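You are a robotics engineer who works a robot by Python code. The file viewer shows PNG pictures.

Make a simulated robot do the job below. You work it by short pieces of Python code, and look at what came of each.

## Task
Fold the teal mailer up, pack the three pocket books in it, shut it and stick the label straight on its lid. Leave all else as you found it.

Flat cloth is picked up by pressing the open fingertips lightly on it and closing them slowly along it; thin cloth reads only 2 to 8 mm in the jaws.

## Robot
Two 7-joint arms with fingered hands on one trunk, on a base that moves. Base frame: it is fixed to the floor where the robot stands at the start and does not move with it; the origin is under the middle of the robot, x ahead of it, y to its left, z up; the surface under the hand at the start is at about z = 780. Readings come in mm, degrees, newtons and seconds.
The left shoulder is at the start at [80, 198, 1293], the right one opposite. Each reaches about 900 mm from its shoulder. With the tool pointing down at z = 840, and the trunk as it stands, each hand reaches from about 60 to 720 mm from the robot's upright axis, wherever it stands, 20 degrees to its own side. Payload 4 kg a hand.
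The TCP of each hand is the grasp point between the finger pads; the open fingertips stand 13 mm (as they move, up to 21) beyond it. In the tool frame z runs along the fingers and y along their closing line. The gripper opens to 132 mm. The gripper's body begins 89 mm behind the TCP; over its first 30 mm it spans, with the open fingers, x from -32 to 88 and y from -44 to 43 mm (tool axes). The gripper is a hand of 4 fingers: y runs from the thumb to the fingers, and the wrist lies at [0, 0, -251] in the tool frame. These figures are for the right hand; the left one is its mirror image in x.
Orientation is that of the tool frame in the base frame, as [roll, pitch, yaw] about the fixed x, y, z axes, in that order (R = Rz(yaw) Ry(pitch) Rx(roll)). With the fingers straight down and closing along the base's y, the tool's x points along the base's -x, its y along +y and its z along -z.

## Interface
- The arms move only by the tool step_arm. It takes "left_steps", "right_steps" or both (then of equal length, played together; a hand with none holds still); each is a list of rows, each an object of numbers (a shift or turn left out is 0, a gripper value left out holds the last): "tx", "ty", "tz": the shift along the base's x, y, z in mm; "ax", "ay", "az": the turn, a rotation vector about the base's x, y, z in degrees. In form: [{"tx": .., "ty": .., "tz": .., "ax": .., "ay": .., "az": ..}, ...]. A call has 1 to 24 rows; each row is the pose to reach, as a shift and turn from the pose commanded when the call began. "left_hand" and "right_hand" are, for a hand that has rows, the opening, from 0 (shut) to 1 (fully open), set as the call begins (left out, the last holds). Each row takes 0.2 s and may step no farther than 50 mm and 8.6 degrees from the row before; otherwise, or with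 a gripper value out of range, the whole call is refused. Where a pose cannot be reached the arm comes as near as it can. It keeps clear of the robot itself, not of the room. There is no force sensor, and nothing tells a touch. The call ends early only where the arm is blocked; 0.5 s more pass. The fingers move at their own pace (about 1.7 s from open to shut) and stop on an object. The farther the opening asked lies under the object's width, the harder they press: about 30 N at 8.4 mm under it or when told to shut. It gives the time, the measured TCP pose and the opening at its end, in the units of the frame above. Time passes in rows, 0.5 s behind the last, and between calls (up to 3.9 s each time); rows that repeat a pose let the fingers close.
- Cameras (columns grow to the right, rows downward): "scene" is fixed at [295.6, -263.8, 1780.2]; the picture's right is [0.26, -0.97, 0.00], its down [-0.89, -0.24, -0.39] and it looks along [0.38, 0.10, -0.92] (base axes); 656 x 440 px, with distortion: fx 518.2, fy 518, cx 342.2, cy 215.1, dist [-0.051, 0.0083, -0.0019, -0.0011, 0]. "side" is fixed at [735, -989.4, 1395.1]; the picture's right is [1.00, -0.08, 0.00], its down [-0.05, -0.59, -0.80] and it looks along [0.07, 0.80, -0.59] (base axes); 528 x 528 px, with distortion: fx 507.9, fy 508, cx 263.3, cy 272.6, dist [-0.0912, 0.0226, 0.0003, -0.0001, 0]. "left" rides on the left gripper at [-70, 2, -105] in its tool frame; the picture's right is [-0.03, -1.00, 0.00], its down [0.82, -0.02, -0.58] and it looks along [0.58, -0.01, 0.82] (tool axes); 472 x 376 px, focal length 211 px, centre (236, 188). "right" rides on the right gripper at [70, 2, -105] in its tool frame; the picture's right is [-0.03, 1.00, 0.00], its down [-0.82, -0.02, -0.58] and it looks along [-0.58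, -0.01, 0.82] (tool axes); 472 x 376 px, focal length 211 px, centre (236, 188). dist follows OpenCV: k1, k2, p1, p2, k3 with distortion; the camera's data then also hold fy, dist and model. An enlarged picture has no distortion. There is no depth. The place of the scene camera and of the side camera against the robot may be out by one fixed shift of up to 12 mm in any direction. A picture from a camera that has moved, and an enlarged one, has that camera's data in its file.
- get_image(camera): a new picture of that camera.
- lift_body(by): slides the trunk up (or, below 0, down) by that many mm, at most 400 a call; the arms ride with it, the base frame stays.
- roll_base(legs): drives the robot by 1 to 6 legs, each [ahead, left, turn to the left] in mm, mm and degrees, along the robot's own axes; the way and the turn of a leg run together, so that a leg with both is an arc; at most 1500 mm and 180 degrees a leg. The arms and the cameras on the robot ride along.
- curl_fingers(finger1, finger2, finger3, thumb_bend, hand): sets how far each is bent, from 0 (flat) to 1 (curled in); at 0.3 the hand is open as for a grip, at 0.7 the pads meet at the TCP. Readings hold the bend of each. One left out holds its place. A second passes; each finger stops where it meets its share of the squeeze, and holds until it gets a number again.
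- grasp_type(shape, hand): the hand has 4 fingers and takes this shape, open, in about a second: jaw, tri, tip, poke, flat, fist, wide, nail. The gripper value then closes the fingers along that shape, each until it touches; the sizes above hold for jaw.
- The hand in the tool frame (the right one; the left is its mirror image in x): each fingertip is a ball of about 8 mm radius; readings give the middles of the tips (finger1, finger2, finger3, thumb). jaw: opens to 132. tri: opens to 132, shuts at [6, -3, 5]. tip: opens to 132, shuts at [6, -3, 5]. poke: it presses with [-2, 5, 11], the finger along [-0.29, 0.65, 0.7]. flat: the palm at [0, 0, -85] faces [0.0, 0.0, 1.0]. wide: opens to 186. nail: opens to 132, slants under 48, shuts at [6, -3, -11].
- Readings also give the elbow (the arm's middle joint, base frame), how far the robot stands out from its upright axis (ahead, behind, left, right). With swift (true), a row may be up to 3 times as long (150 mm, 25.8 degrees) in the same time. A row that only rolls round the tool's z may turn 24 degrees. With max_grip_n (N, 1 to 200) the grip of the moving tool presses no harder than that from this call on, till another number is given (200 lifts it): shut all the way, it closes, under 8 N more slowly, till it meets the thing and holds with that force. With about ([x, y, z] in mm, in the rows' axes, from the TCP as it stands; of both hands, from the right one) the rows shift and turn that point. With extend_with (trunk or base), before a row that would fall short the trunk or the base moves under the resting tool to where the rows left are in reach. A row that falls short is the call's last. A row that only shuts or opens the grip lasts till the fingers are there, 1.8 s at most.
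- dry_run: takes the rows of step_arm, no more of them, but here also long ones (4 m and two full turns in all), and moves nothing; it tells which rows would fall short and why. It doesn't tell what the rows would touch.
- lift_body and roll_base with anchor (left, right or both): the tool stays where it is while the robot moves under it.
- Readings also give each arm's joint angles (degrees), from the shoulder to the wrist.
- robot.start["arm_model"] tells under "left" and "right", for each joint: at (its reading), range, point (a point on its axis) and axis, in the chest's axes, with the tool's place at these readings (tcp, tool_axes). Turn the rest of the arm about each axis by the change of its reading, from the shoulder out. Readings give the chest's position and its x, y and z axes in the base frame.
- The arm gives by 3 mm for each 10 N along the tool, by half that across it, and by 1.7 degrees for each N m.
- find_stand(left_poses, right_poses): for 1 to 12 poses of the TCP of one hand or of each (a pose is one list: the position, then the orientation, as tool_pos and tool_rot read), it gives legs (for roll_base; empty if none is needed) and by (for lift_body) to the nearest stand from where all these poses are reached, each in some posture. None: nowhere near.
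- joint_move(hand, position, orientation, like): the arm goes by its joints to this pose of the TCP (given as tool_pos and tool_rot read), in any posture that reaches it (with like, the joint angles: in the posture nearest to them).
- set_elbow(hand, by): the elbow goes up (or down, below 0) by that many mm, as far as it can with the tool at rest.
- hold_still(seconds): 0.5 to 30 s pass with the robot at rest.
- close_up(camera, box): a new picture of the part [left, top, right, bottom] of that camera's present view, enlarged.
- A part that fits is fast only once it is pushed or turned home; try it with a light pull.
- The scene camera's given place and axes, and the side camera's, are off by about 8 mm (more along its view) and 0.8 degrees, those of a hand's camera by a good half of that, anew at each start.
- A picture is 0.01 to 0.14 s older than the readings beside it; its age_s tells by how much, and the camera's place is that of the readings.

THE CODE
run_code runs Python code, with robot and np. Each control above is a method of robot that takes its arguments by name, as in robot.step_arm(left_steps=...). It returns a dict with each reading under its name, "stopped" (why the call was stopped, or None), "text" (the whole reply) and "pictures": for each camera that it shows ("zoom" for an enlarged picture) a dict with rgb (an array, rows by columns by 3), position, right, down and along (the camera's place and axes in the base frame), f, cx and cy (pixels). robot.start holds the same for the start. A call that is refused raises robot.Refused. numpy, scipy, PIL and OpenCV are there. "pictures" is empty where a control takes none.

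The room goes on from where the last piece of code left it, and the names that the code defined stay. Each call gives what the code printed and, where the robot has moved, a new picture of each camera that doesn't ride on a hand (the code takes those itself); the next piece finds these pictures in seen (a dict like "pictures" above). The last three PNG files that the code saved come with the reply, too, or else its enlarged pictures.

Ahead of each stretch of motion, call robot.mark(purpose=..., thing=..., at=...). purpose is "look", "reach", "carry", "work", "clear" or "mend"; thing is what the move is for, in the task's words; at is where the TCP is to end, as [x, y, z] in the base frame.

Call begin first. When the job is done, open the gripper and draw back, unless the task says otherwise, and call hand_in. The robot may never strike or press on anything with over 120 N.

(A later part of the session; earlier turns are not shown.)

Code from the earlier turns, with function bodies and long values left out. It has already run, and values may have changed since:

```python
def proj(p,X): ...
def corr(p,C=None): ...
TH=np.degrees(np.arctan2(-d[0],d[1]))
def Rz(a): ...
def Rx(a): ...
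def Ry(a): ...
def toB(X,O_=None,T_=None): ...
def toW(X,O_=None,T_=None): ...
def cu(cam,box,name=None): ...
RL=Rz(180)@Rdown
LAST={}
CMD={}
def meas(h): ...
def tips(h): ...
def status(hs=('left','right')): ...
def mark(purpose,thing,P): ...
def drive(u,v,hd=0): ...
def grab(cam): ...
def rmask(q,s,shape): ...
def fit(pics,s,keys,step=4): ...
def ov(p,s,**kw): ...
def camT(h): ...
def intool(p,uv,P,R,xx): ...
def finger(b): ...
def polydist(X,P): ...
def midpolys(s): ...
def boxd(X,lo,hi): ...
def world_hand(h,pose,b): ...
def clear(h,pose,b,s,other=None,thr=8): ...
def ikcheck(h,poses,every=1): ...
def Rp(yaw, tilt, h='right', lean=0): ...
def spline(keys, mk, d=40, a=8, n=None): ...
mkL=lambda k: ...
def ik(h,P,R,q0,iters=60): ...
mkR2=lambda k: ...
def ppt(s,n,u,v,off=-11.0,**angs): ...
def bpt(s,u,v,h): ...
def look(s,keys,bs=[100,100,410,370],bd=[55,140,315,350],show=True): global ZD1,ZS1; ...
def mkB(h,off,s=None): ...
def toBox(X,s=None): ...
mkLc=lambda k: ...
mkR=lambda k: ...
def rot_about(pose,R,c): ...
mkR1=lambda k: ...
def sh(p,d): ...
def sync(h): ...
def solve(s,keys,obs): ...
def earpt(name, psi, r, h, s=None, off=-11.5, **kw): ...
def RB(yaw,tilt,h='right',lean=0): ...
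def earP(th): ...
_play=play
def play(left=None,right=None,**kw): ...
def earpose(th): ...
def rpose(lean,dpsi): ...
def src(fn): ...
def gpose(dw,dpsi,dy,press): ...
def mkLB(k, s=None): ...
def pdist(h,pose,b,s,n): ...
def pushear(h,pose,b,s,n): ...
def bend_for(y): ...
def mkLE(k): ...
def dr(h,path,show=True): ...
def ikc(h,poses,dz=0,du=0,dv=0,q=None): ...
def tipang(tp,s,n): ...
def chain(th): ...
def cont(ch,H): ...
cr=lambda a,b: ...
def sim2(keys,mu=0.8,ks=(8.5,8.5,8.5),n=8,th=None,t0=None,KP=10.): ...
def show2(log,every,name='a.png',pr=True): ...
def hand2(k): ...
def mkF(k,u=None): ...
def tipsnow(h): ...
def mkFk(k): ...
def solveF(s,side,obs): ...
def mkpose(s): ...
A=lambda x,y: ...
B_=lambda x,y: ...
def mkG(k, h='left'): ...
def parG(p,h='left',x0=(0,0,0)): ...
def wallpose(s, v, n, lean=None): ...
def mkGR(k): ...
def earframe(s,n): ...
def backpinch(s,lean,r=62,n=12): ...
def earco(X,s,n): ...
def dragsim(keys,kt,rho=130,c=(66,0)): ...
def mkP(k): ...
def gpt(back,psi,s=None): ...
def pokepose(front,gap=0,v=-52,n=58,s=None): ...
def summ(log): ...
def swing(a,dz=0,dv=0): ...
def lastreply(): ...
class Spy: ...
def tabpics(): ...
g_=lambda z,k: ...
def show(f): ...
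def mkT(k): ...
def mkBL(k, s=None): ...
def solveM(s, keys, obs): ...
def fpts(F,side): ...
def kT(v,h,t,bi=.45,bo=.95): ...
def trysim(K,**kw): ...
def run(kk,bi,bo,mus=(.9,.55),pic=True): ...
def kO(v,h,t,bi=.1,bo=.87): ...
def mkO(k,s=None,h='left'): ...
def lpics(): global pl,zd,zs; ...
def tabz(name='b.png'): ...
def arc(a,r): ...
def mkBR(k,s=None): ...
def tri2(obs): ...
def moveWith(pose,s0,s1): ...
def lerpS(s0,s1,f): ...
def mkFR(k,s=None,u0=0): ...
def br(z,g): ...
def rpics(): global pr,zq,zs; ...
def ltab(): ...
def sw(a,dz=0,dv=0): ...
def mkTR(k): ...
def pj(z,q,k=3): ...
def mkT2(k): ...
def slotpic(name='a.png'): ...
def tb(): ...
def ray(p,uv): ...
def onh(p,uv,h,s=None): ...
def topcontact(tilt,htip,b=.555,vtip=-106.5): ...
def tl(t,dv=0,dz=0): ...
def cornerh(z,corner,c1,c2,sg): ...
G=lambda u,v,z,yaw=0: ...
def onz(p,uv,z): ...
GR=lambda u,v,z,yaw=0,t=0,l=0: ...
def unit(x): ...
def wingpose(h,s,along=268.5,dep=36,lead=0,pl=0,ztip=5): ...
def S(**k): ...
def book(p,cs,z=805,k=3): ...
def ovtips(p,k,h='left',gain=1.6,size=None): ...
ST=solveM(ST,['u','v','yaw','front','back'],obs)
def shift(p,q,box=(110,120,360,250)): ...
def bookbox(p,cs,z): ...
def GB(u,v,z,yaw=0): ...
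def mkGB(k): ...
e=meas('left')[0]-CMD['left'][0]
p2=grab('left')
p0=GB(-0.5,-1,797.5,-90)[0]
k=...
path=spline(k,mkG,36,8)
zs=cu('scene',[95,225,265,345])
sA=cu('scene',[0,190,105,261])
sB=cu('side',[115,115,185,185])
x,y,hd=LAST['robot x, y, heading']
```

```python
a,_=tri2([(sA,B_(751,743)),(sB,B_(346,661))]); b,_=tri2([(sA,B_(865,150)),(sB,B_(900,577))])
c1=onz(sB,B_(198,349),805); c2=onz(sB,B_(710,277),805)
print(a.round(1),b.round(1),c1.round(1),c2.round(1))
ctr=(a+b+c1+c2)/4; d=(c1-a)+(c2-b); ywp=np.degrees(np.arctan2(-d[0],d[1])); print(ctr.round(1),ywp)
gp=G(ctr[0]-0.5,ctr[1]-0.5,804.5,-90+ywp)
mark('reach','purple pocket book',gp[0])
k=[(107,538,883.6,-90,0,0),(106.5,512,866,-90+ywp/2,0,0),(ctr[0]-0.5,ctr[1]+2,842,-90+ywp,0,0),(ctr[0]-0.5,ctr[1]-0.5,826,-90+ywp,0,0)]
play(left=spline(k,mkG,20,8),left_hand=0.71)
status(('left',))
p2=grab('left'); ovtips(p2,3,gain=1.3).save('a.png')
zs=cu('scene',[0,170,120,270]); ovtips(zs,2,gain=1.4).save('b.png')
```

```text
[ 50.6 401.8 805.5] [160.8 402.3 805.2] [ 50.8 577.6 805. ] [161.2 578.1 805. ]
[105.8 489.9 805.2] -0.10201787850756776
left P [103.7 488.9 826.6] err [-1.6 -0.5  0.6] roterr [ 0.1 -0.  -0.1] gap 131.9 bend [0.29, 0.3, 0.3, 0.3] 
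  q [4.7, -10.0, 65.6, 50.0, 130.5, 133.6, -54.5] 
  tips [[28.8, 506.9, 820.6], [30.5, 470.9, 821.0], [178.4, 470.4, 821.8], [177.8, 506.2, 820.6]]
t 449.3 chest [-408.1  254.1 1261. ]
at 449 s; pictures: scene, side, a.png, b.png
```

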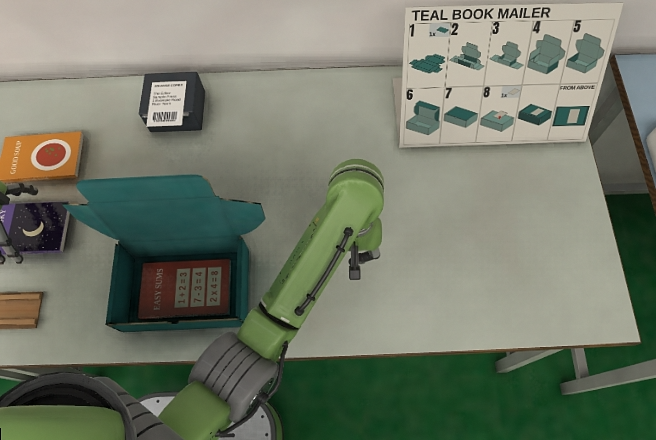

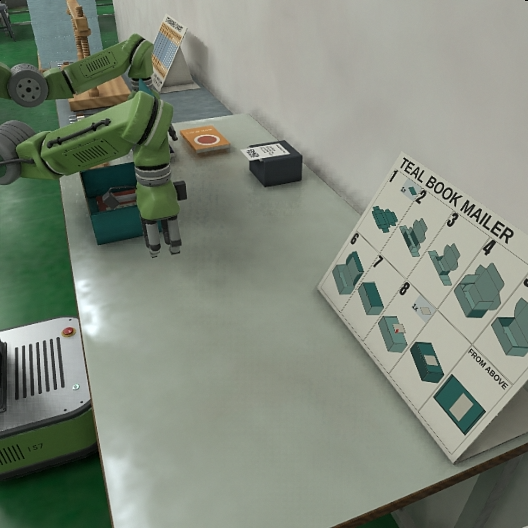

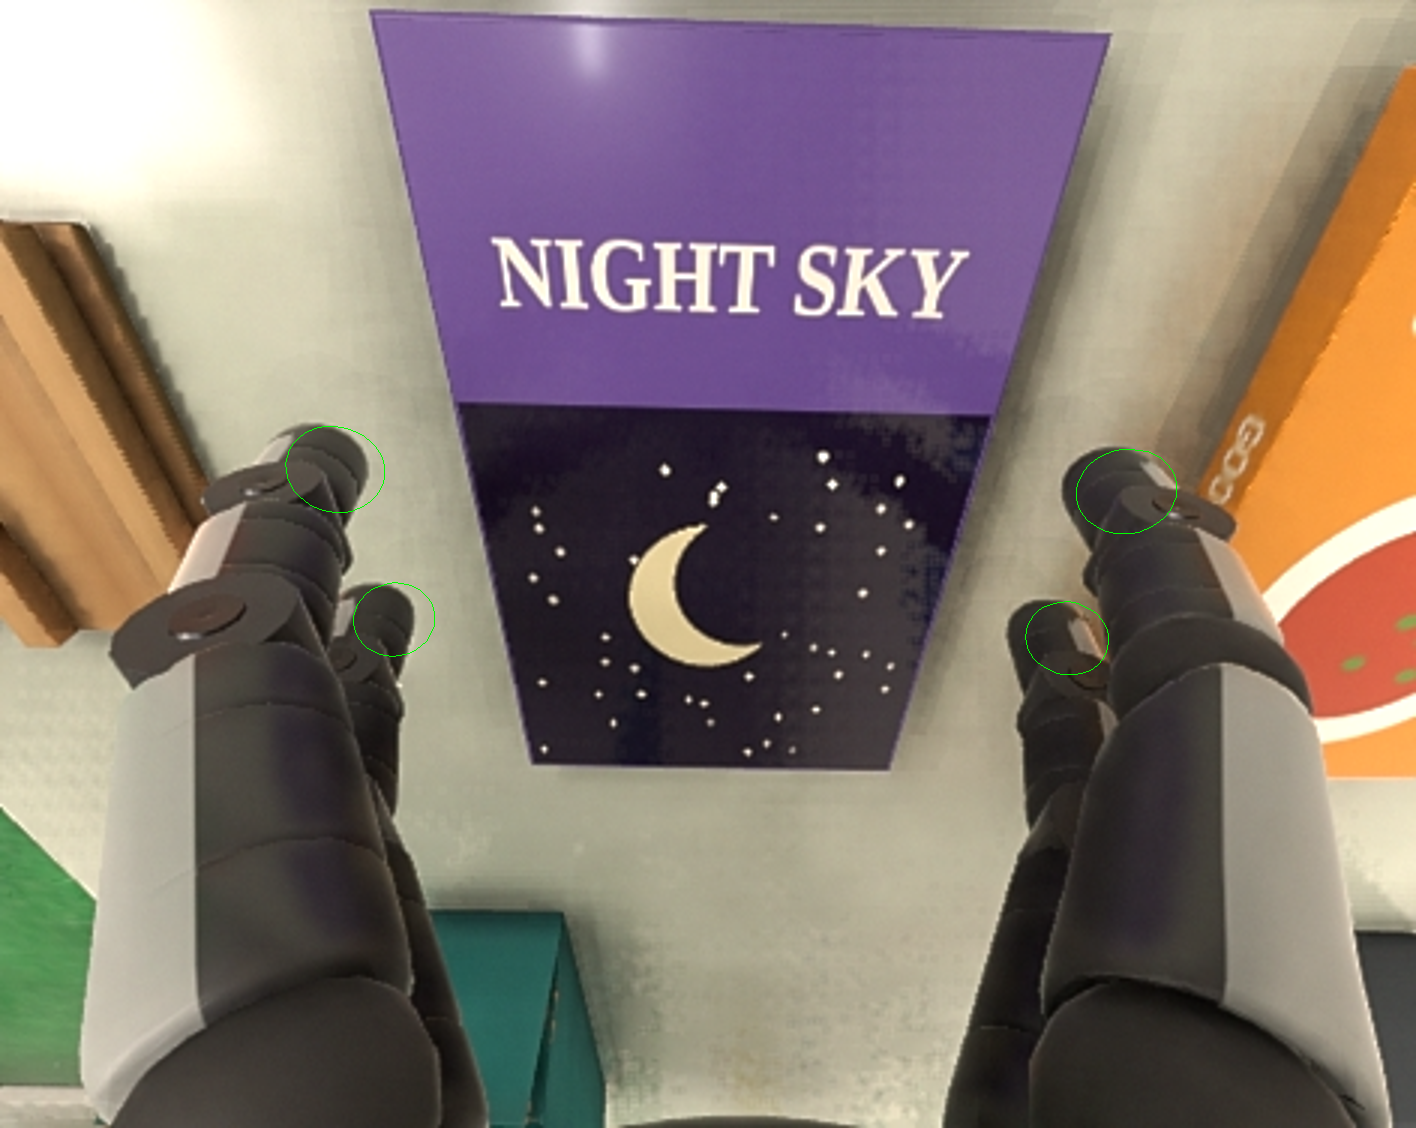

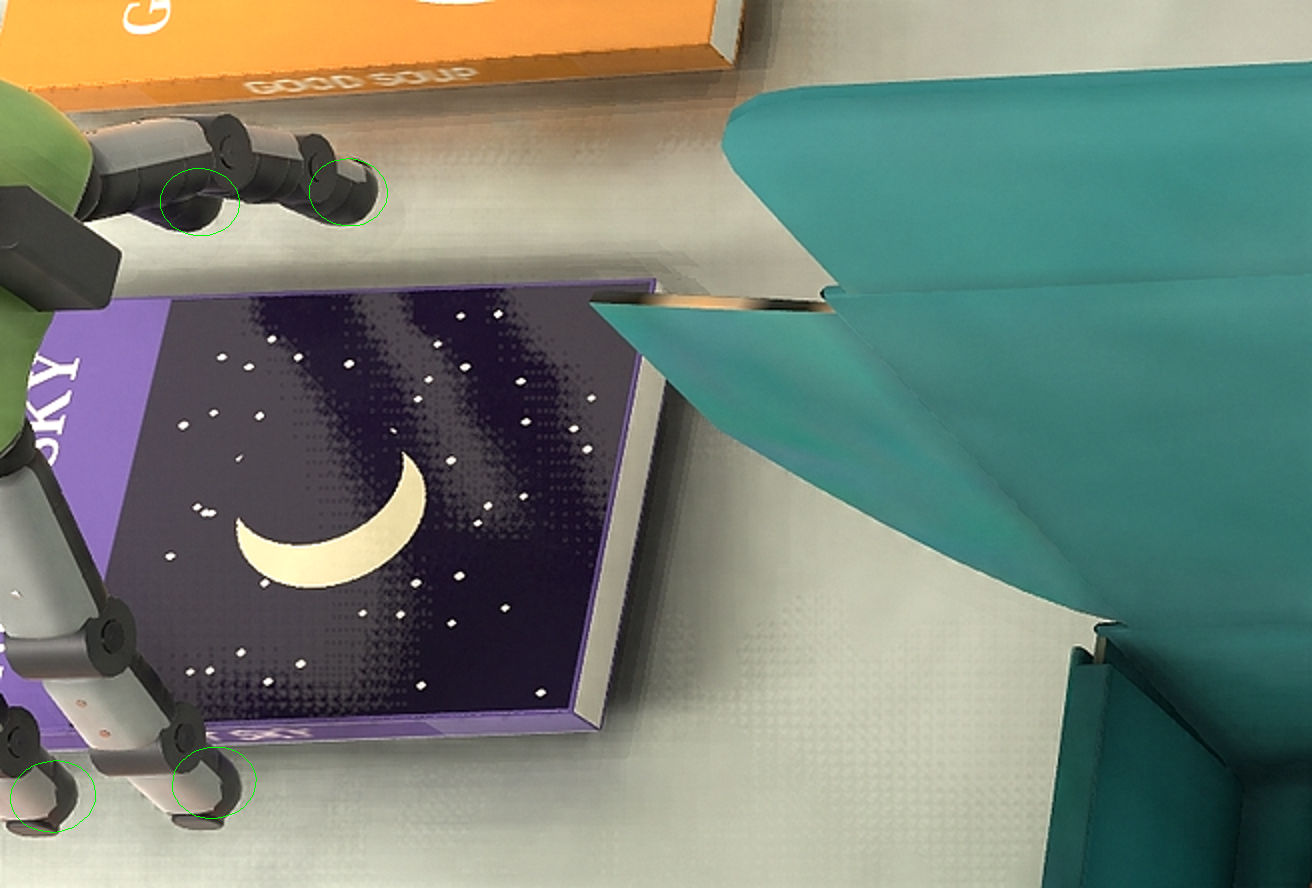

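```python
gp=G(ctr[0]+1.0,ctr[1]-2.5,804.5,-90+ywp)
play(left=[G(ctr[0]+0.5,ctr[1]-2,812,-90+ywp),gp])
play(left=[gp],left_hand=0.0,max_grip_n=22)
status(('left',))
cb=bpt(ST,0,0,0); yb=-90+ST['yaw']
k=[(*gp[0][:2],804.5,-90+ywp,0,0),(104,485,835,-90,0,0),(72,466,874,-90,0,0),(8,420,888,-90,0,0),(-34,355,888,-90,0,0),(-43,260,888,yb,0,0),(-41,175,886,yb,0,0),(cb[0]-0.5,cb[1]-2.5,874,yb,0,0)]
carry=spline(k,mkG,38,8); dr('left',carry); ikc('left',carry[::2])
for p in carry[4:]: 
    c_=clear('left',p,[.38]*4,ST,thr=6)
    if c_: print(p[0].round(0),c_)
```

```text
left P [103.5 485.4 804.2] err [-3.4 -2.  -0.3] roterr [ 0.1 -0.1 -0.1] gap 107.0 bend [0.38, 0.39, 0.38, 0.37] 
  q [4.4, -8.8, 61.2, 50.8, 133.4, 129.3, -51.2] 
  tips [[43.2, 504.2, 798.5], [42.9, 467.1, 798.5], [163.0, 467.8, 797.7], [164.3, 503.0, 798.5]]
t 452.4 chest [-408.5  254.4 1260.9]
13 every row is in reach
  [103. 484. 840.] [  4. -12.  73.  44. 131. 133. -53.] 0.0 0.0 elbow [-201.  462. 1046.]
  [ 55. 455. 880.] [  0. -25.  82.  56. 120. 148. -60.] 0.0 0.0 elbow [-241.  453. 1048.]
  [ -0. 411. 888.] [ -7. -39.  86.  69. 114. 155. -59.] 0.0 0.0 elbow [-289.  447. 1042.]
  [-35. 350. 888.] [-19. -44.  86.  74. 113. 156. -48.] 0.0 0.0 elbow [-310.  445. 1040.]
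  [-43. 279. 888.] [-31. -38.  86.  68. 114. 154. -34.] 0.0 0.0 elbow [-292.  429. 1042.]
  [-42. 207. 887.] [-40. -27.  84.  57. 118. 150. -21.] 0.0 0.0 elbow [-266.  398. 1049.]
  [-35. 139. 874.] [-47. -13.  78.  44. 126. 140.  -7.] 0.0 0.0 elbow [-241.  357. 1060.]
at 452 s; pictures: scene, side
```

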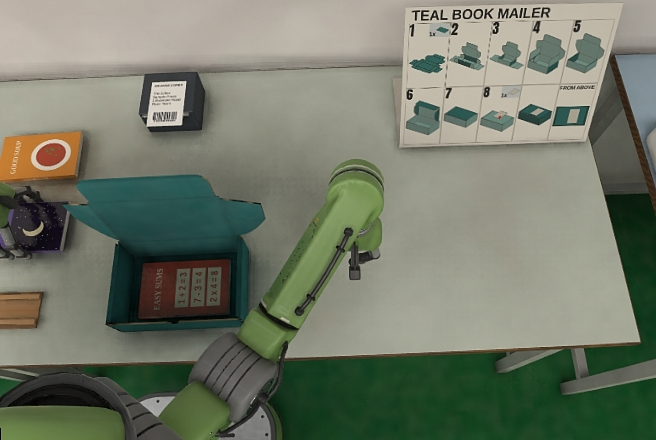

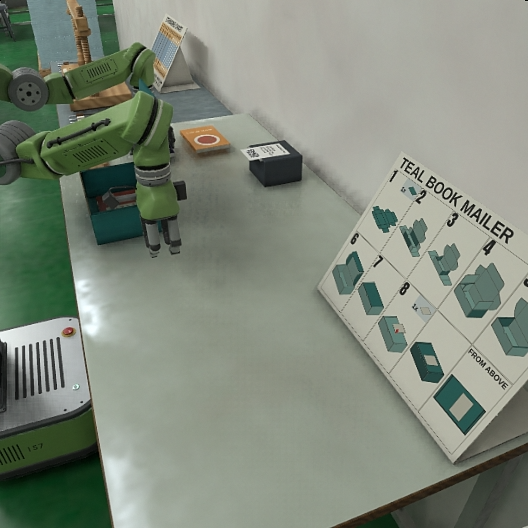

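```python
p0=grab('left')
mark('carry','purple pocket book',[cb[0],cb[1],808])
play(left=carry)
status(('left',)); print([np.round(toBox(t),1).tolist() for t in tips('left')])
p2=grab('left'); print(shift(p0,p2,(170,40,320,230))); br(p2,1.4).resize((1416,1128)).save('a.png')
zs=cu('scene',[60,215,265,355]); ovtips(zs,2).save('b.png')
```

```text
left P [-36.9 135.4 874.6] err [-2.3 -3.3  0.6] roterr [-0.1  0.2 -0.3] gap 0.3 bend [0.71, 0.7, 0.7, 0.7] 
  q [-47.2, -11.6, 74.8, 48.0, 122.7, 144.5, -10.0] 
  tips [[-41.8, 153.7, 868.6], [-43.9, 117.3, 868.5], [-29.4, 117.5, 868.5], [-28.2, 154.1, 869.2]]
t 456.3 chest [-408.5  252.8 1258.8]
[[-7.5, 12.6, 85.6], [-10.1, -23.8, 85.5], [4.4, -23.7, 85.5], [6.1, 12.9, 86.2]]
(array([ 5.38, 14.9 ]), 0.3913)
at 456 s; pictures: scene, side, a.png, b.png
```

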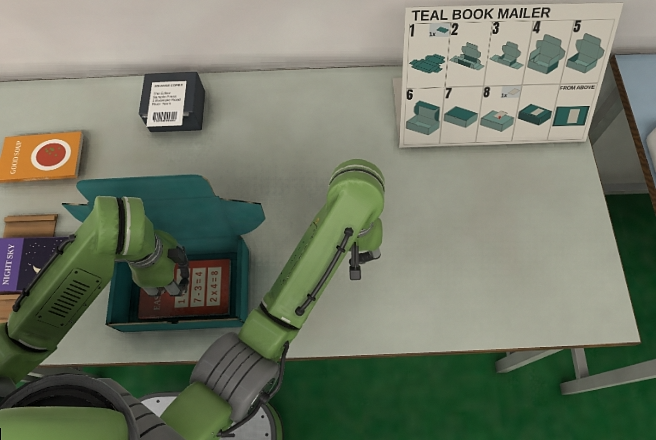

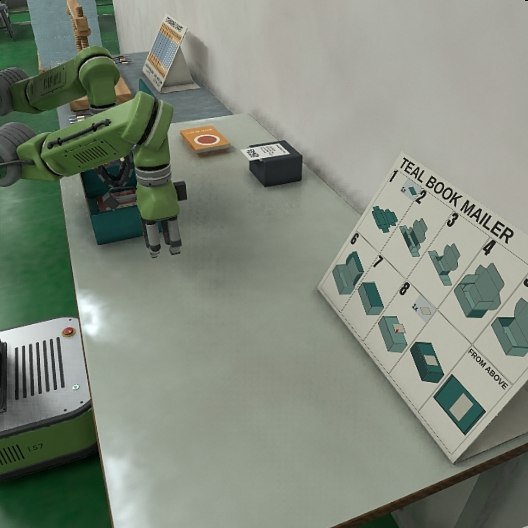

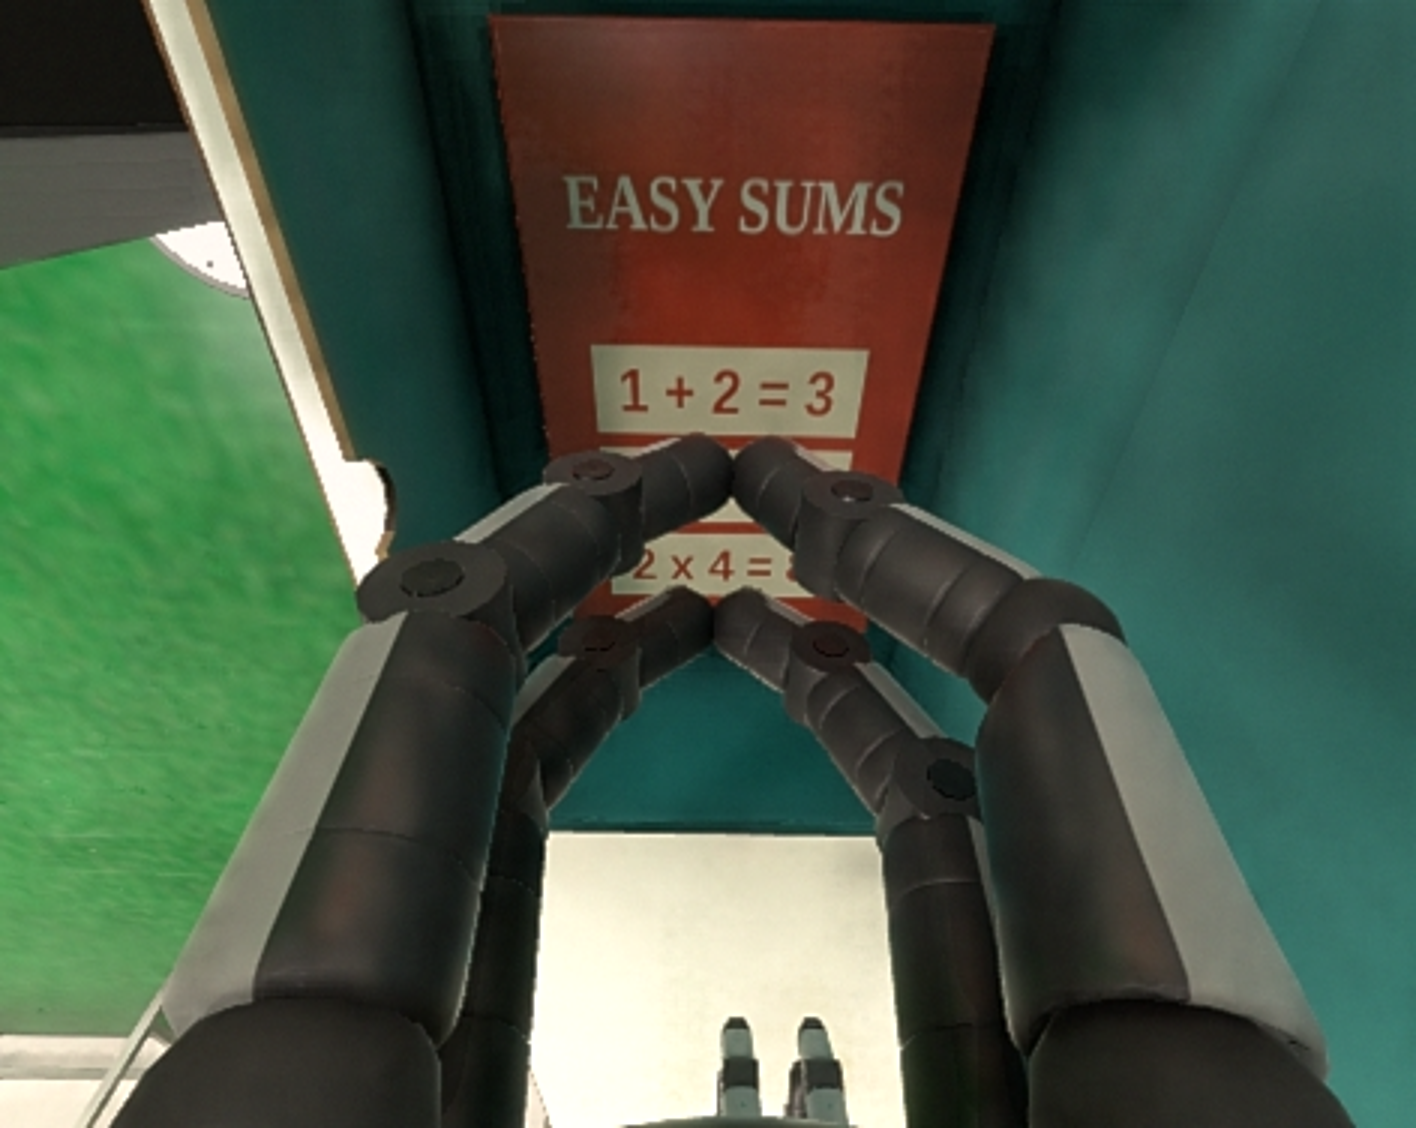

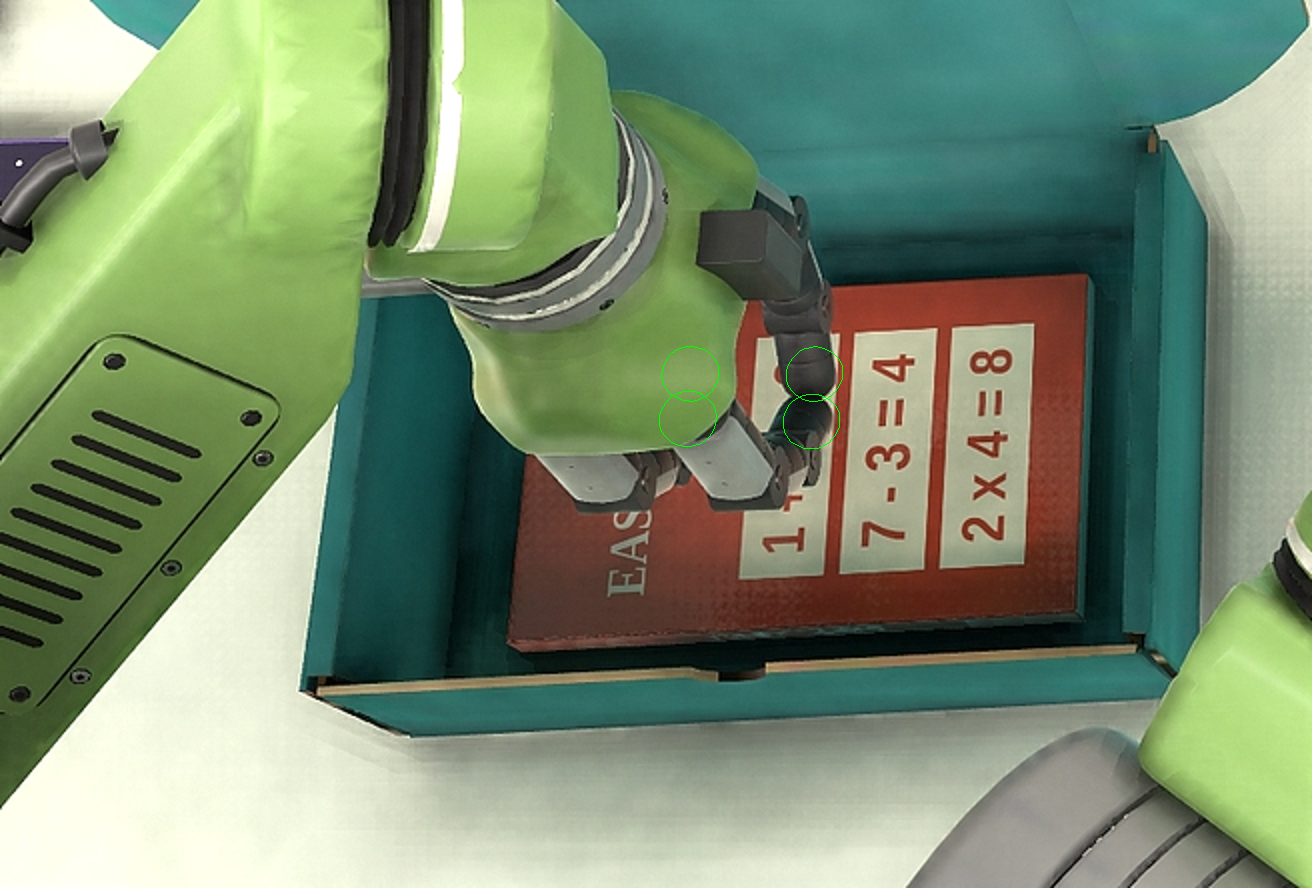

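```python
br(p0,1.5).resize((1416,1128)).save('a.png')
sA=cu('scene',[0,200,150,340]); br(sA,1.5).resize((sA['rgb'].shape[1]*2,sA['rgb'].shape[0]*2)).save('b.png')
sB=cu('side',[60,110,200,250]); br(sB,1.4).resize((1056,1056)).save('c.png')
show(_play)
```

```text
RESUME 'left' left BUILD_TUPLE 'right' right BUILD_TUPLE BUILD_TUPLE GET_ITER h p SWAP BUILD_MAP SWAP GET_ITER to L5 UNPACK_SEQUENCE h, p p TO_BOOL to L4 to L2 h, p MAP_ADD to L2 END_FOR POP_TOP ps h p max + NULL <code object <genexpr> at 0x7fdec20ad130, file "code55", line 12> MAKE_FUNCTION ps values + NULL|self CALL GET_ITER CALL CALL n, ps items + NULL|self CALL GET_ITER h p SWAP BUILD_MAP SWAP GET_ITER to L9 UNPACK_SEQUENCE h, p h padto + NULL list + NULL p CALL n CALL MAP_ADD to L8 END_FOR POP_TOP ps h p np unique + NULL|self np linspace + NULL|self 0 n 1 - min + NULL n 24 CALL CALL round + NULL|self CALL astype + NULL|self int CALL CALL idx robot dry_run PUSH_NULL ( BUILD_MAP ps items + NULL|self CALL GET_ITER h p i SWAP BUILD_MAP SWAP GET_ITER to L17 UNPACK_SEQUENCE h, p h '_steps' + rows_of + NULL h, idx GET_ITER i SWAP BUILD_LIST SWAP GET_ITER to L15 i, p i BINARY_SUBSCR LIST_APPEND to L14 END_FOR POP_TOP SWAP i CALL MAP_ADD to L12 END_FOR POP_TOP SWAP i p h DICT_MERGE CALL_FUNCTION_EX r 'every row is in reach' r 'text' BINARY_SUBSCR CONTAINS_OP to L20 print + NULL r 'text' BINARY_SUBSCR CALL POP_TOP force TO_BOOL to L19 dry TO_BOOL to L19 RuntimeError + NULL 'not in reach, nothing moved' CALL RAISE_VARARGS to L21 dry TO_BOOL to L21 print + NULL 'in reach' CALL POP_TOP dry TO_BOOL to L22 None int + NULL np ceil + NULL|self n 24 / CALL CALL k np linspace + NULL|self 0 n, k 1 + CALL round + NULL|self CALL astype + NULL|self int CALL cuts zip + NULL cuts None -1 BINARY_SLICE cuts 1 None BINARY_SLICE CALL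 GET_ITER to L34 UNPACK_SEQUENCE a, b robot step_arm PUSH_NULL ( BUILD_MAP ps items + NULL|self CALL GET_ITER h p SWAP BUILD_MAP SWAP GET_ITER to L26 UNPACK_SEQUENCE h, p h '_steps' + rows_of + NULL h, p a, b BINARY_SLICE CALL MAP_ADD to L25 END_FOR POP_TOP SWAP p h DICT_MERGE kw DICT_MERGE CALL_FUNCTION_EX r ps items + NULL|self CALL GET_ITER to L29 UNPACK_SEQUENCE h, p p, b 1 - BINARY_SUBSCR CMD h STORE_SUBSCR to L28 END_FOR POP_TOP upd + NULL r CALL POP_TOP r 'text' BINARY_SUBSCR split + NULL|self 'time_s' CALL 0 BINARY_SUBSCR strip + NULL|self CALL head head TO_BOOL to L30 print + NULL 'REPLY:' head CALL POP_TOP r get + NULL|self 'stopped' CALL TO_BOOL to L31 'short' r 'text' BINARY_SUBSCR CONTAINS_OP to L31 to L23 ps GET_ITER to L33 h sync + NULL h CALL CMD h STORE_SUBSCR to L32 END_FOR POP_TOP RuntimeError + NULL 'call ended early' CALL RAISE_VARARGS END_FOR POP_TOP None SWAP POP_TOP SWAP p h RERAISE SWAP POP_TOP SWAP p h RERAISE SWAP POP_TOP SWAP i RERAISE SWAP POP_TOP SWAP i p h RERAISE SWAP POP_TOP SWAP p h RERAISE ExceptionTable: [3] [3] [3] [8] [15] [8] [8] [8] 12>: RETURN_GENERATOR POP_TOP RESUME .0 GET_ITER to L3 p len + NULL p CALL YIELD_VALUE RESUME POP_TOP to L2 END_FOR POP_TOP None INTRINSIC_STOPITERATION_ERROR RERAISE ExceptionTable: lasti
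at 456 s; pictures: a.png, b.png, c.png
```

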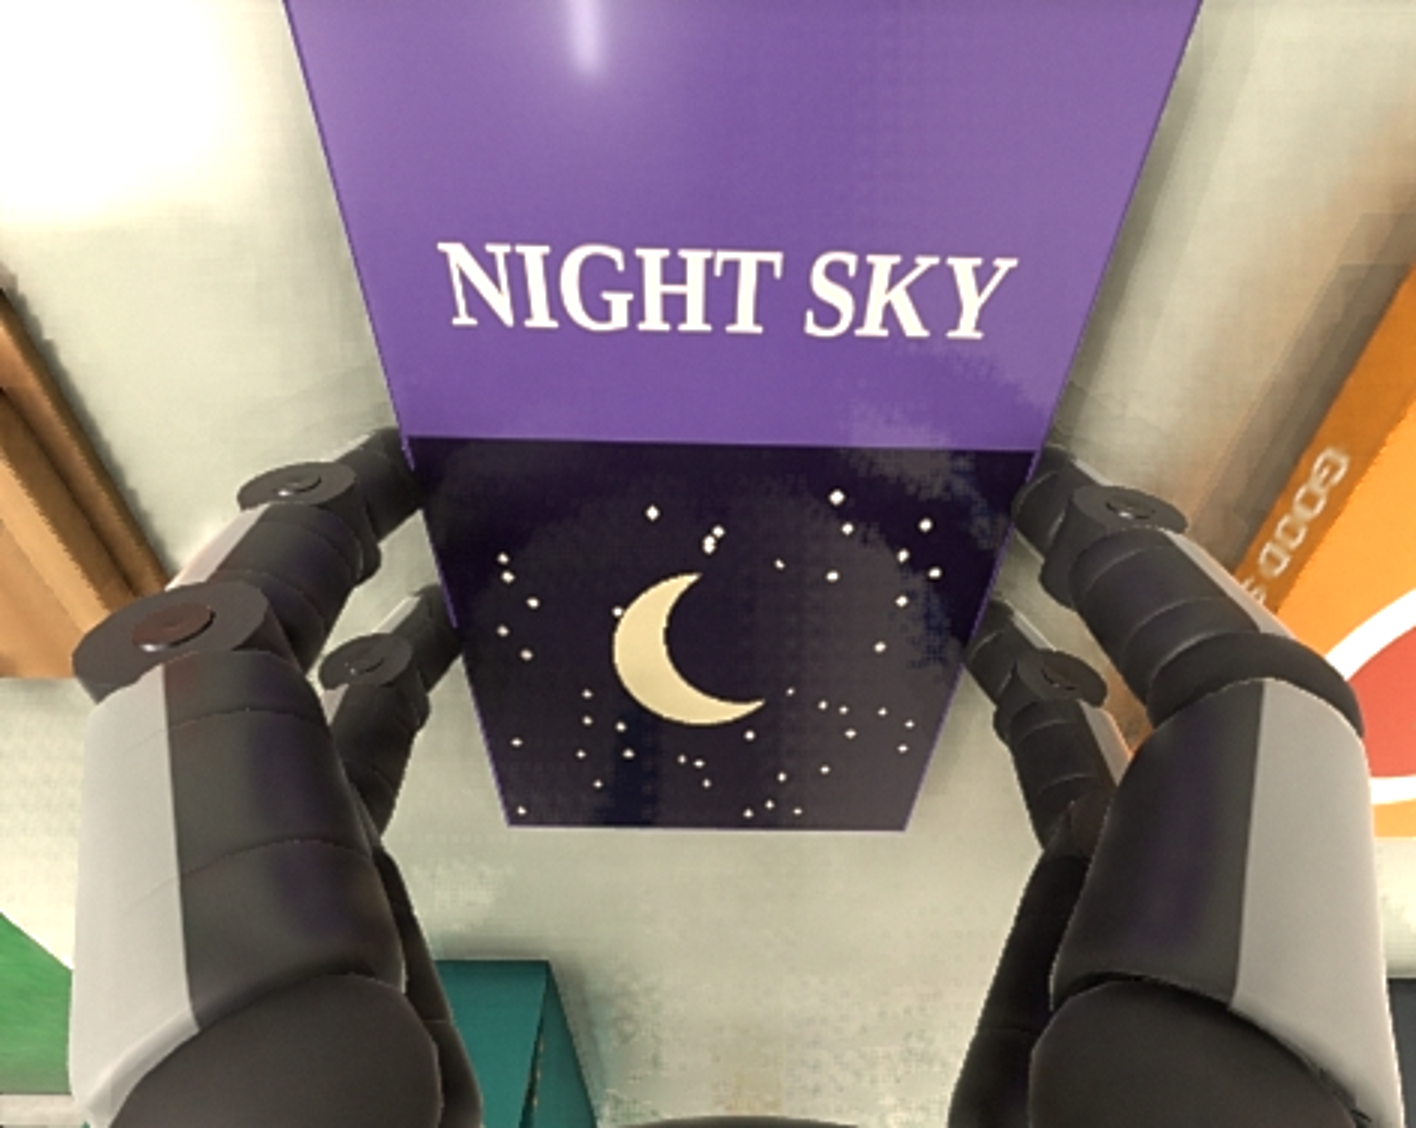

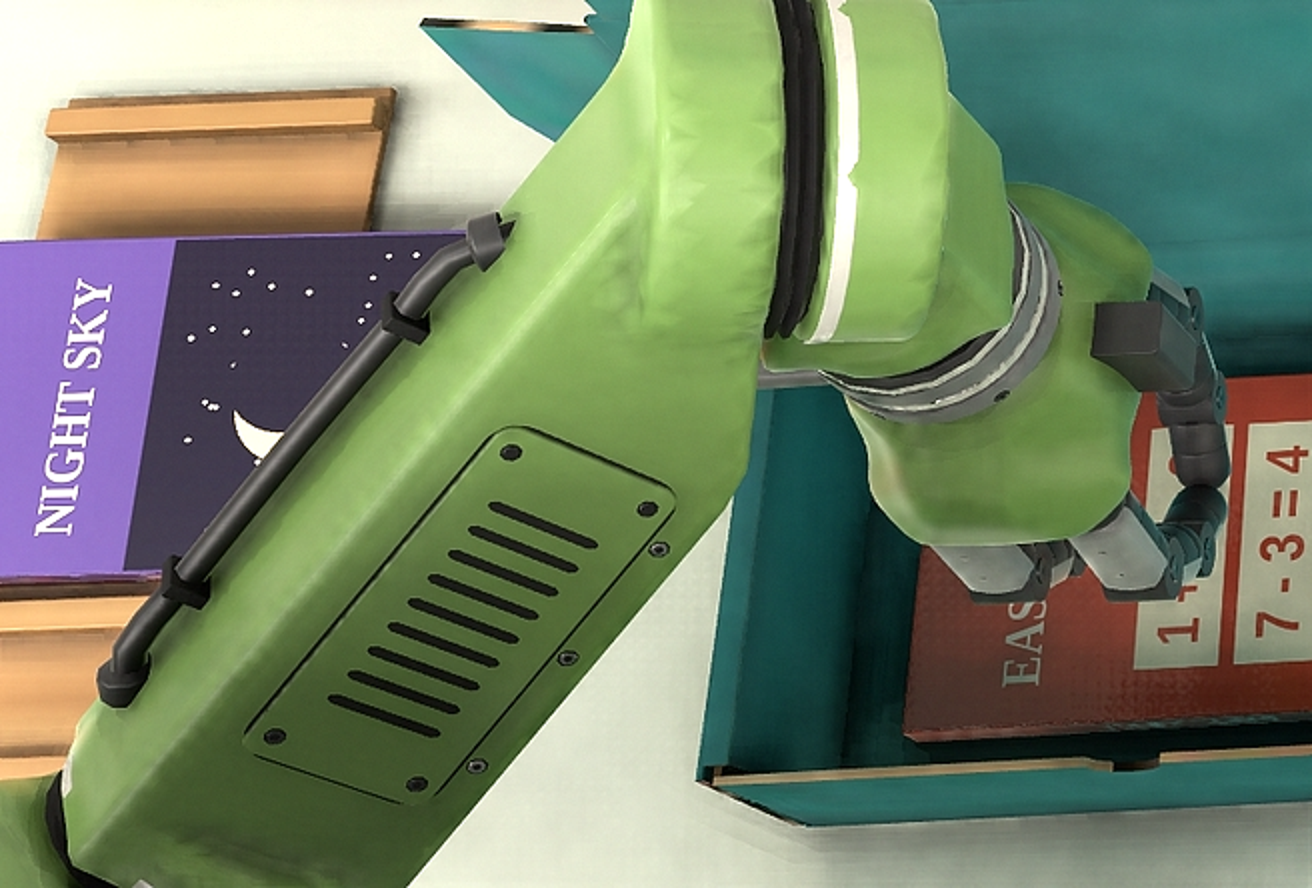

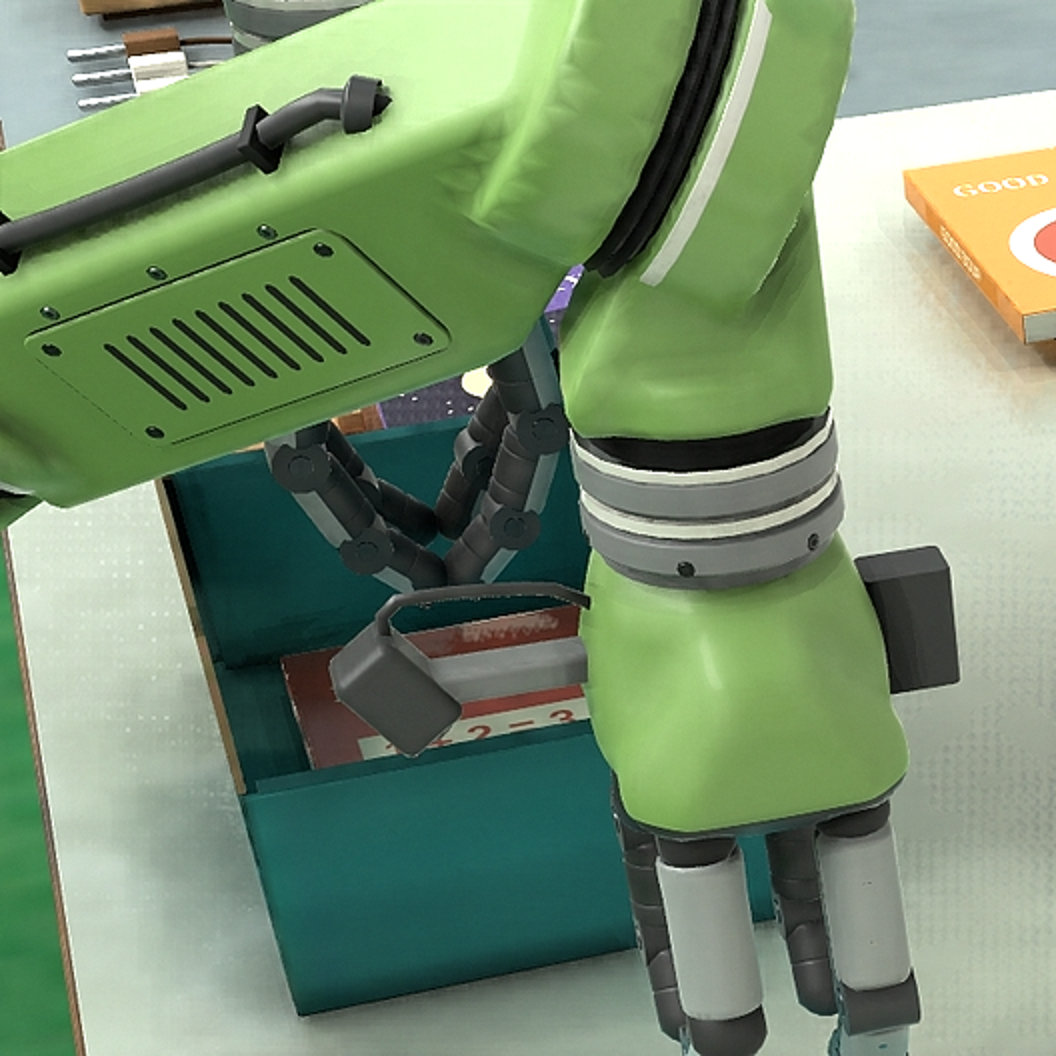

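```python
from scipy.optimize import least_squares
print(sA['rgb'].shape)
def bookfit(obs_pts,obs_lines,x0):
    def R_(x): return Rz(x[3])@Ry(x[4])@Rx(x[5])
    def f(x):
        r=[]
        for p,uv,q in obs_pts: r+=list(proj(corr(p),toW(x[:3]+R_(x)@np.array(q)))-np.array(uv))
        for p,uv,q0,q1 in obs_lines:
            a=proj(corr(p),toW(x[:3]+R_(x)@np.array(q0))); b=proj(corr(p),toW(x[:3]+R_(x)@np.array(q1)))
            d=unit(b-a); w=np.array(uv)-a; r.append(d[0]*w[1]-d[1]*w[0])
        r.append(x[5]*1.0)
        return np.array(r)
    s=least_squares(f,np.array(x0,float)); return s.x,s.fun.round(1)
vb=31.0  # band position, to be read from the first picture
X=[onz(p0,np.array(c)/3,805) for c in [(408,436),(1038,450),(508,826),(907,830)]]; print(np.round(X,1)); vb=(X[0][1]+X[1][1]-X[2][1]-X[3][1])/2-88; print(vb)
x,res=bookfit([(sA,B_(176,239),(55,vb,0)),(sA,B_(123,570),(-55,vb,0))],
  [(sA,B_(5,241),(55,88,0),(55,-88,0)),(sA,B_(450,231),(55,88,0),(55,-88,0)),(sA,B_(5,577),(-55,88,0),(-55,-88,0))],[45,473,800,0,-8,0])
print(x.round(1),res)
print('purple stand',[onz(sA,B_(*c),z).round(1).tolist() for c,z in [((50,108),792.5),((378,97),792.5),((47,137),792.5),((391,88),785),((70,101),785)]])
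print('red stand',[onz(sA,B_(*c),z).round(1).tolist() for c,z in [((20,600),792.5),((140,596),792.5),((20,628),792.5),((20,586),785)]])
```

```text
(444, 656, 3)
[[ 48.8 514.  805. ]
 [156.8 514.3 805. ]
 [ 48.1 399.9 805. ]
 [157.4 401.5 805. ]]
25.45630630962603
[ 27.9 461.2 794.6  -0.6  -6.8   0.1] [-0.  -0.6  0.   1.  -0.6  0.1  1.   0.1]
purple stand [[135.4, 544.7, 792.5], [135.1, 434.0, 792.5], [124.7, 543.2, 792.5], [141.7, 434.7, 785.0], [141.1, 543.8, 785.0]]
red stand [[-35.7, 515.1, 792.5], [-35.8, 477.2, 792.5], [-44.8, 513.0, 792.5], [-28.9, 521.4, 785.0]]
at 456 s; pictures: none, as the robot has not moved
```

```python
def GP(u,v,z,yaw=-90,pit=0): return (np.array([u,v,z],float),Ry(pit)@Rz(yaw)@RL)
mkGP=lambda k:GP(*k)
k=[(-35,139,874,-89.4,0),(-48,175,888,-89.4,0),(-54,270,890,-90,0),(-38,365,885,-90,-1),(0,402,868,-90,-3),(24,404,840,-90.5,-5)]
path=spline(k,mkGP,38,8)
for p in path:
    c_=clear('left',p,[.3]*4,ST,thr=6)
    if c_: print(p[0].round(0),c_)
mark('mend','purple pocket book',path[-1][0])
play(left=path,left_hand=0.71,max_grip_n=200)
status(('left',))
p2=grab('left'); ovtips(p2,3,gain=1.3).save('a.png')
zs=cu('scene',[0,220,120,310]); ovtips(zs,2,gain=1.5).save('b.png')
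```

```text
left P [ 23.5 404.1 841.1] err [-0.5  0.1  1.1] roterr [-0.1  0.1  0.2] gap 130.1 bend [0.3, 0.3, 0.3, 0.31] 
  q [-8.3, -38.7, 81.2, 66.4, 131.9, 130.8, -39.8] 
  tips [[-49.6, 422.1, 830.0], [-49.0, 385.9, 829.5], [96.9, 386.2, 842.7], [98.3, 421.4, 842.4]]
t 459.2 chest [-410.4  253.8 1258.2]
at 459 s; pictures: scene, side, a.png, b.png
```

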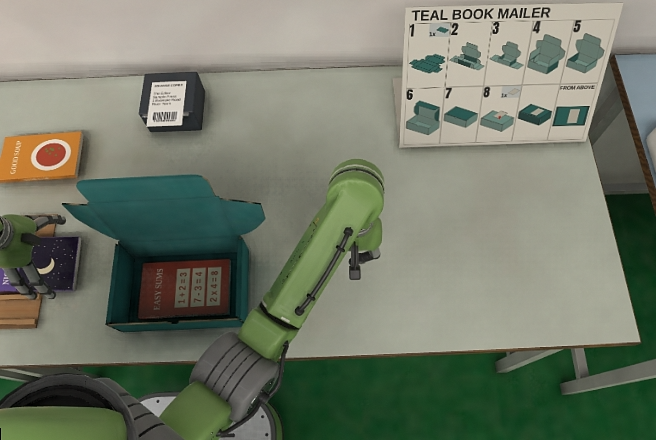

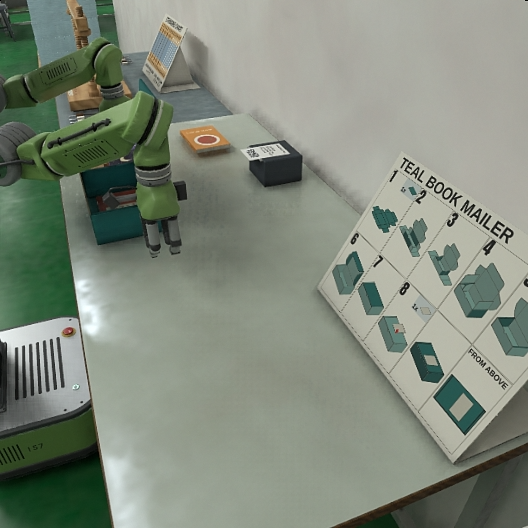

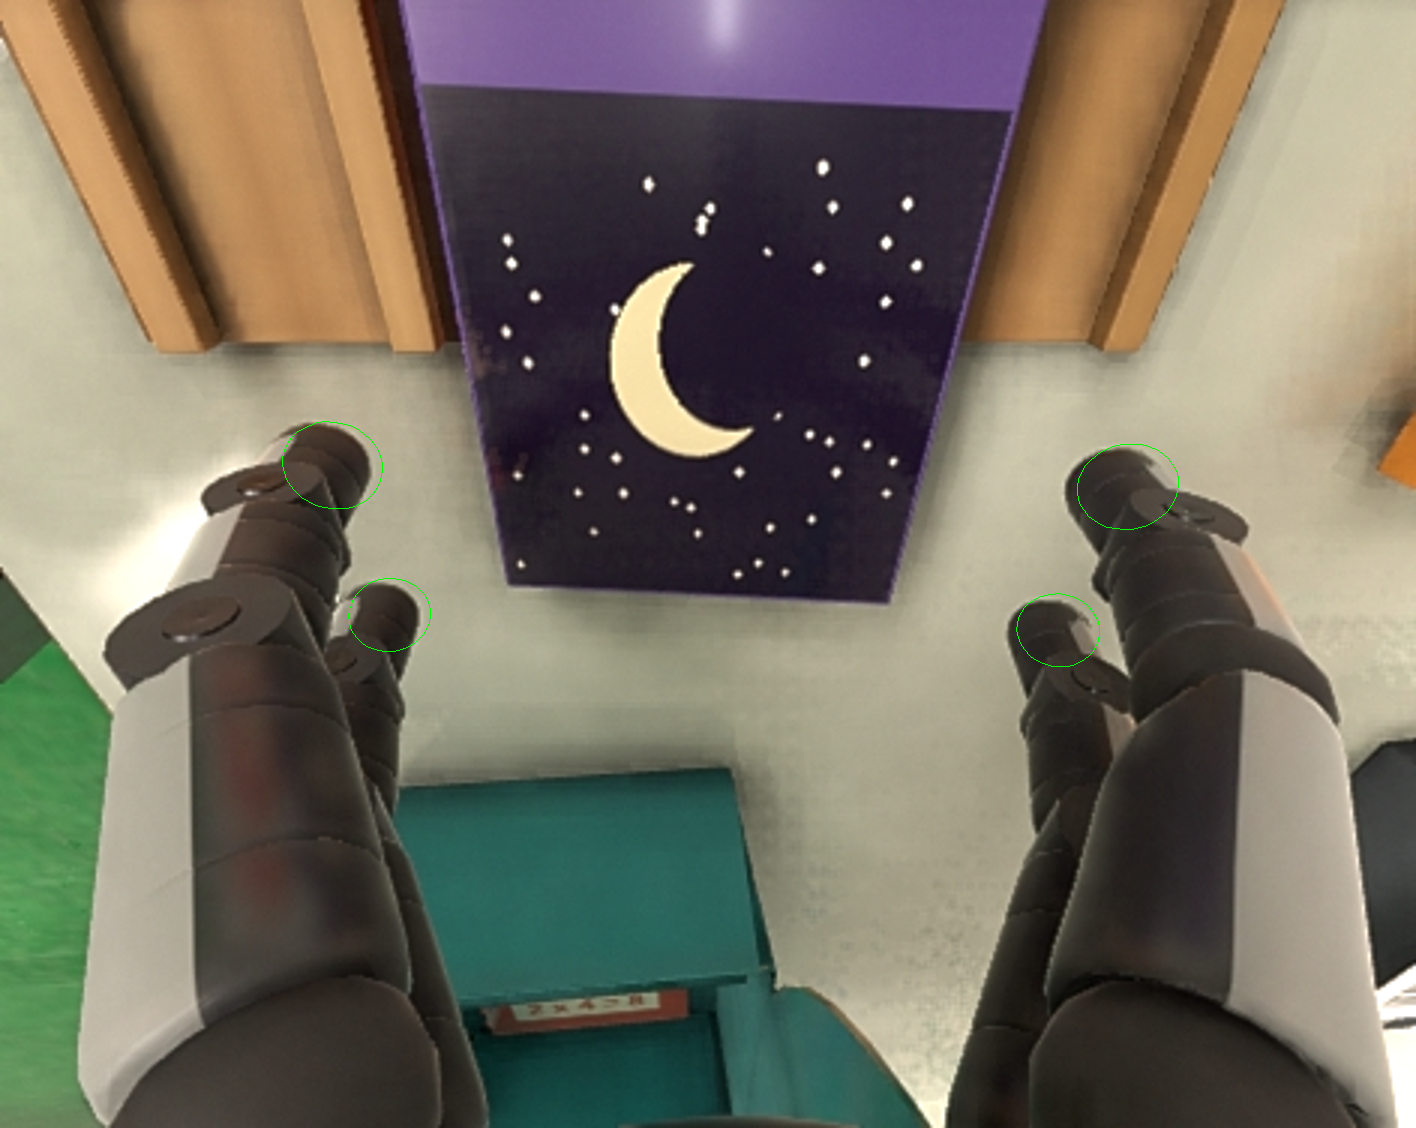

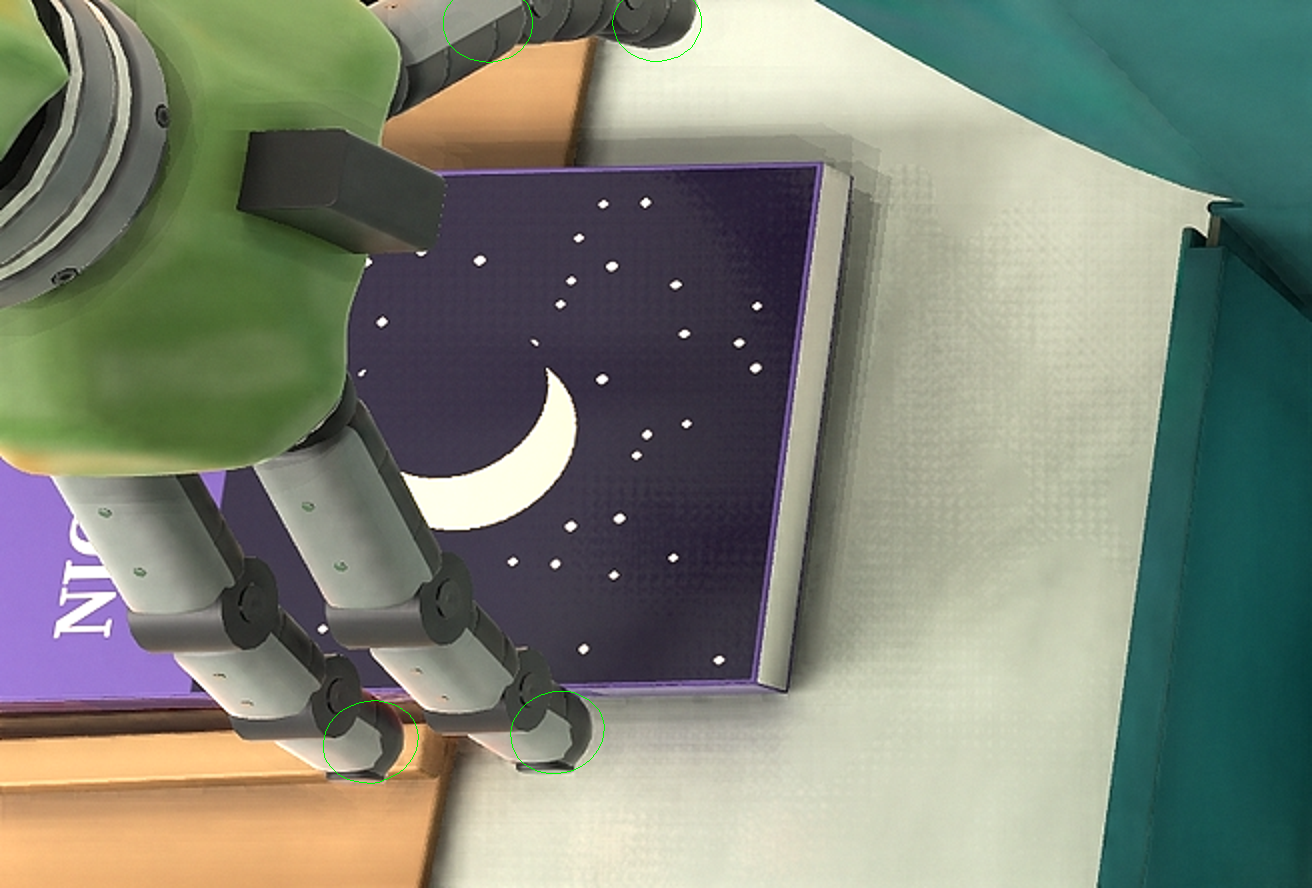

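```python
H_=lambda x,y:((x+12)/3,y/3)
vb=25.5
x,res=bookfit([(sA,B_(176,239),(55,vb,0)),(sA,B_(123,570),(-55,vb,0)),(zs,B_(823,162),(55,-88,0)),(zs,B_(757,683),(-55,-88,0)),
   (p2,H_(508,584),(-55,-88,0)),(p2,H_(891,604),(55,-88,0)),(p2,H_(417,84),(-55,vb,0)),(p2,H_(1016,112),(55,vb,0))],[],[27,458,800,0,-8,0])
print(x.round(1),res); xb=x
Rb=Rz(x[3])@Ry(x[4])@Rx(x[5])
for q in [(-55,-88,0),(55,-88,0),(-55,-88,-12.5),(55,-88,-12.5)]: print((x[:3]+Rb@np.array(q)).round(1))
print('stand ends',[onz(p2,H_(*c),792.5).round(1).tolist() for c in [(393,351),(440,351),(1105,352),(1137,350)]],onz(zs,B_(456,740),785).round(1))
```

```text
[ 24.8 454.4 802.   -0.5  -6.3   0.7] [ 2.7 -0.5  2.1  2.1  0.3  0.3 -0.  -0.  -1.5  0.6  0.4 -0.4 -2.1 -0.3  3.8 -1.7  0.7]
[-30.5 366.8 795. ]
[ 78.8 365.9 807.1]
[-29.1 367.  782.5]
[ 80.2 366.  794.7]
stand ends [[-45.6, 431.9, 792.5], [-35.3, 431.9, 792.5], [124.4, 431.6, 792.5], [132.5, 432.1, 792.5]] [-37.3 432.3 785. ]
at 459 s; pictures: none, as the robot has not moved
```

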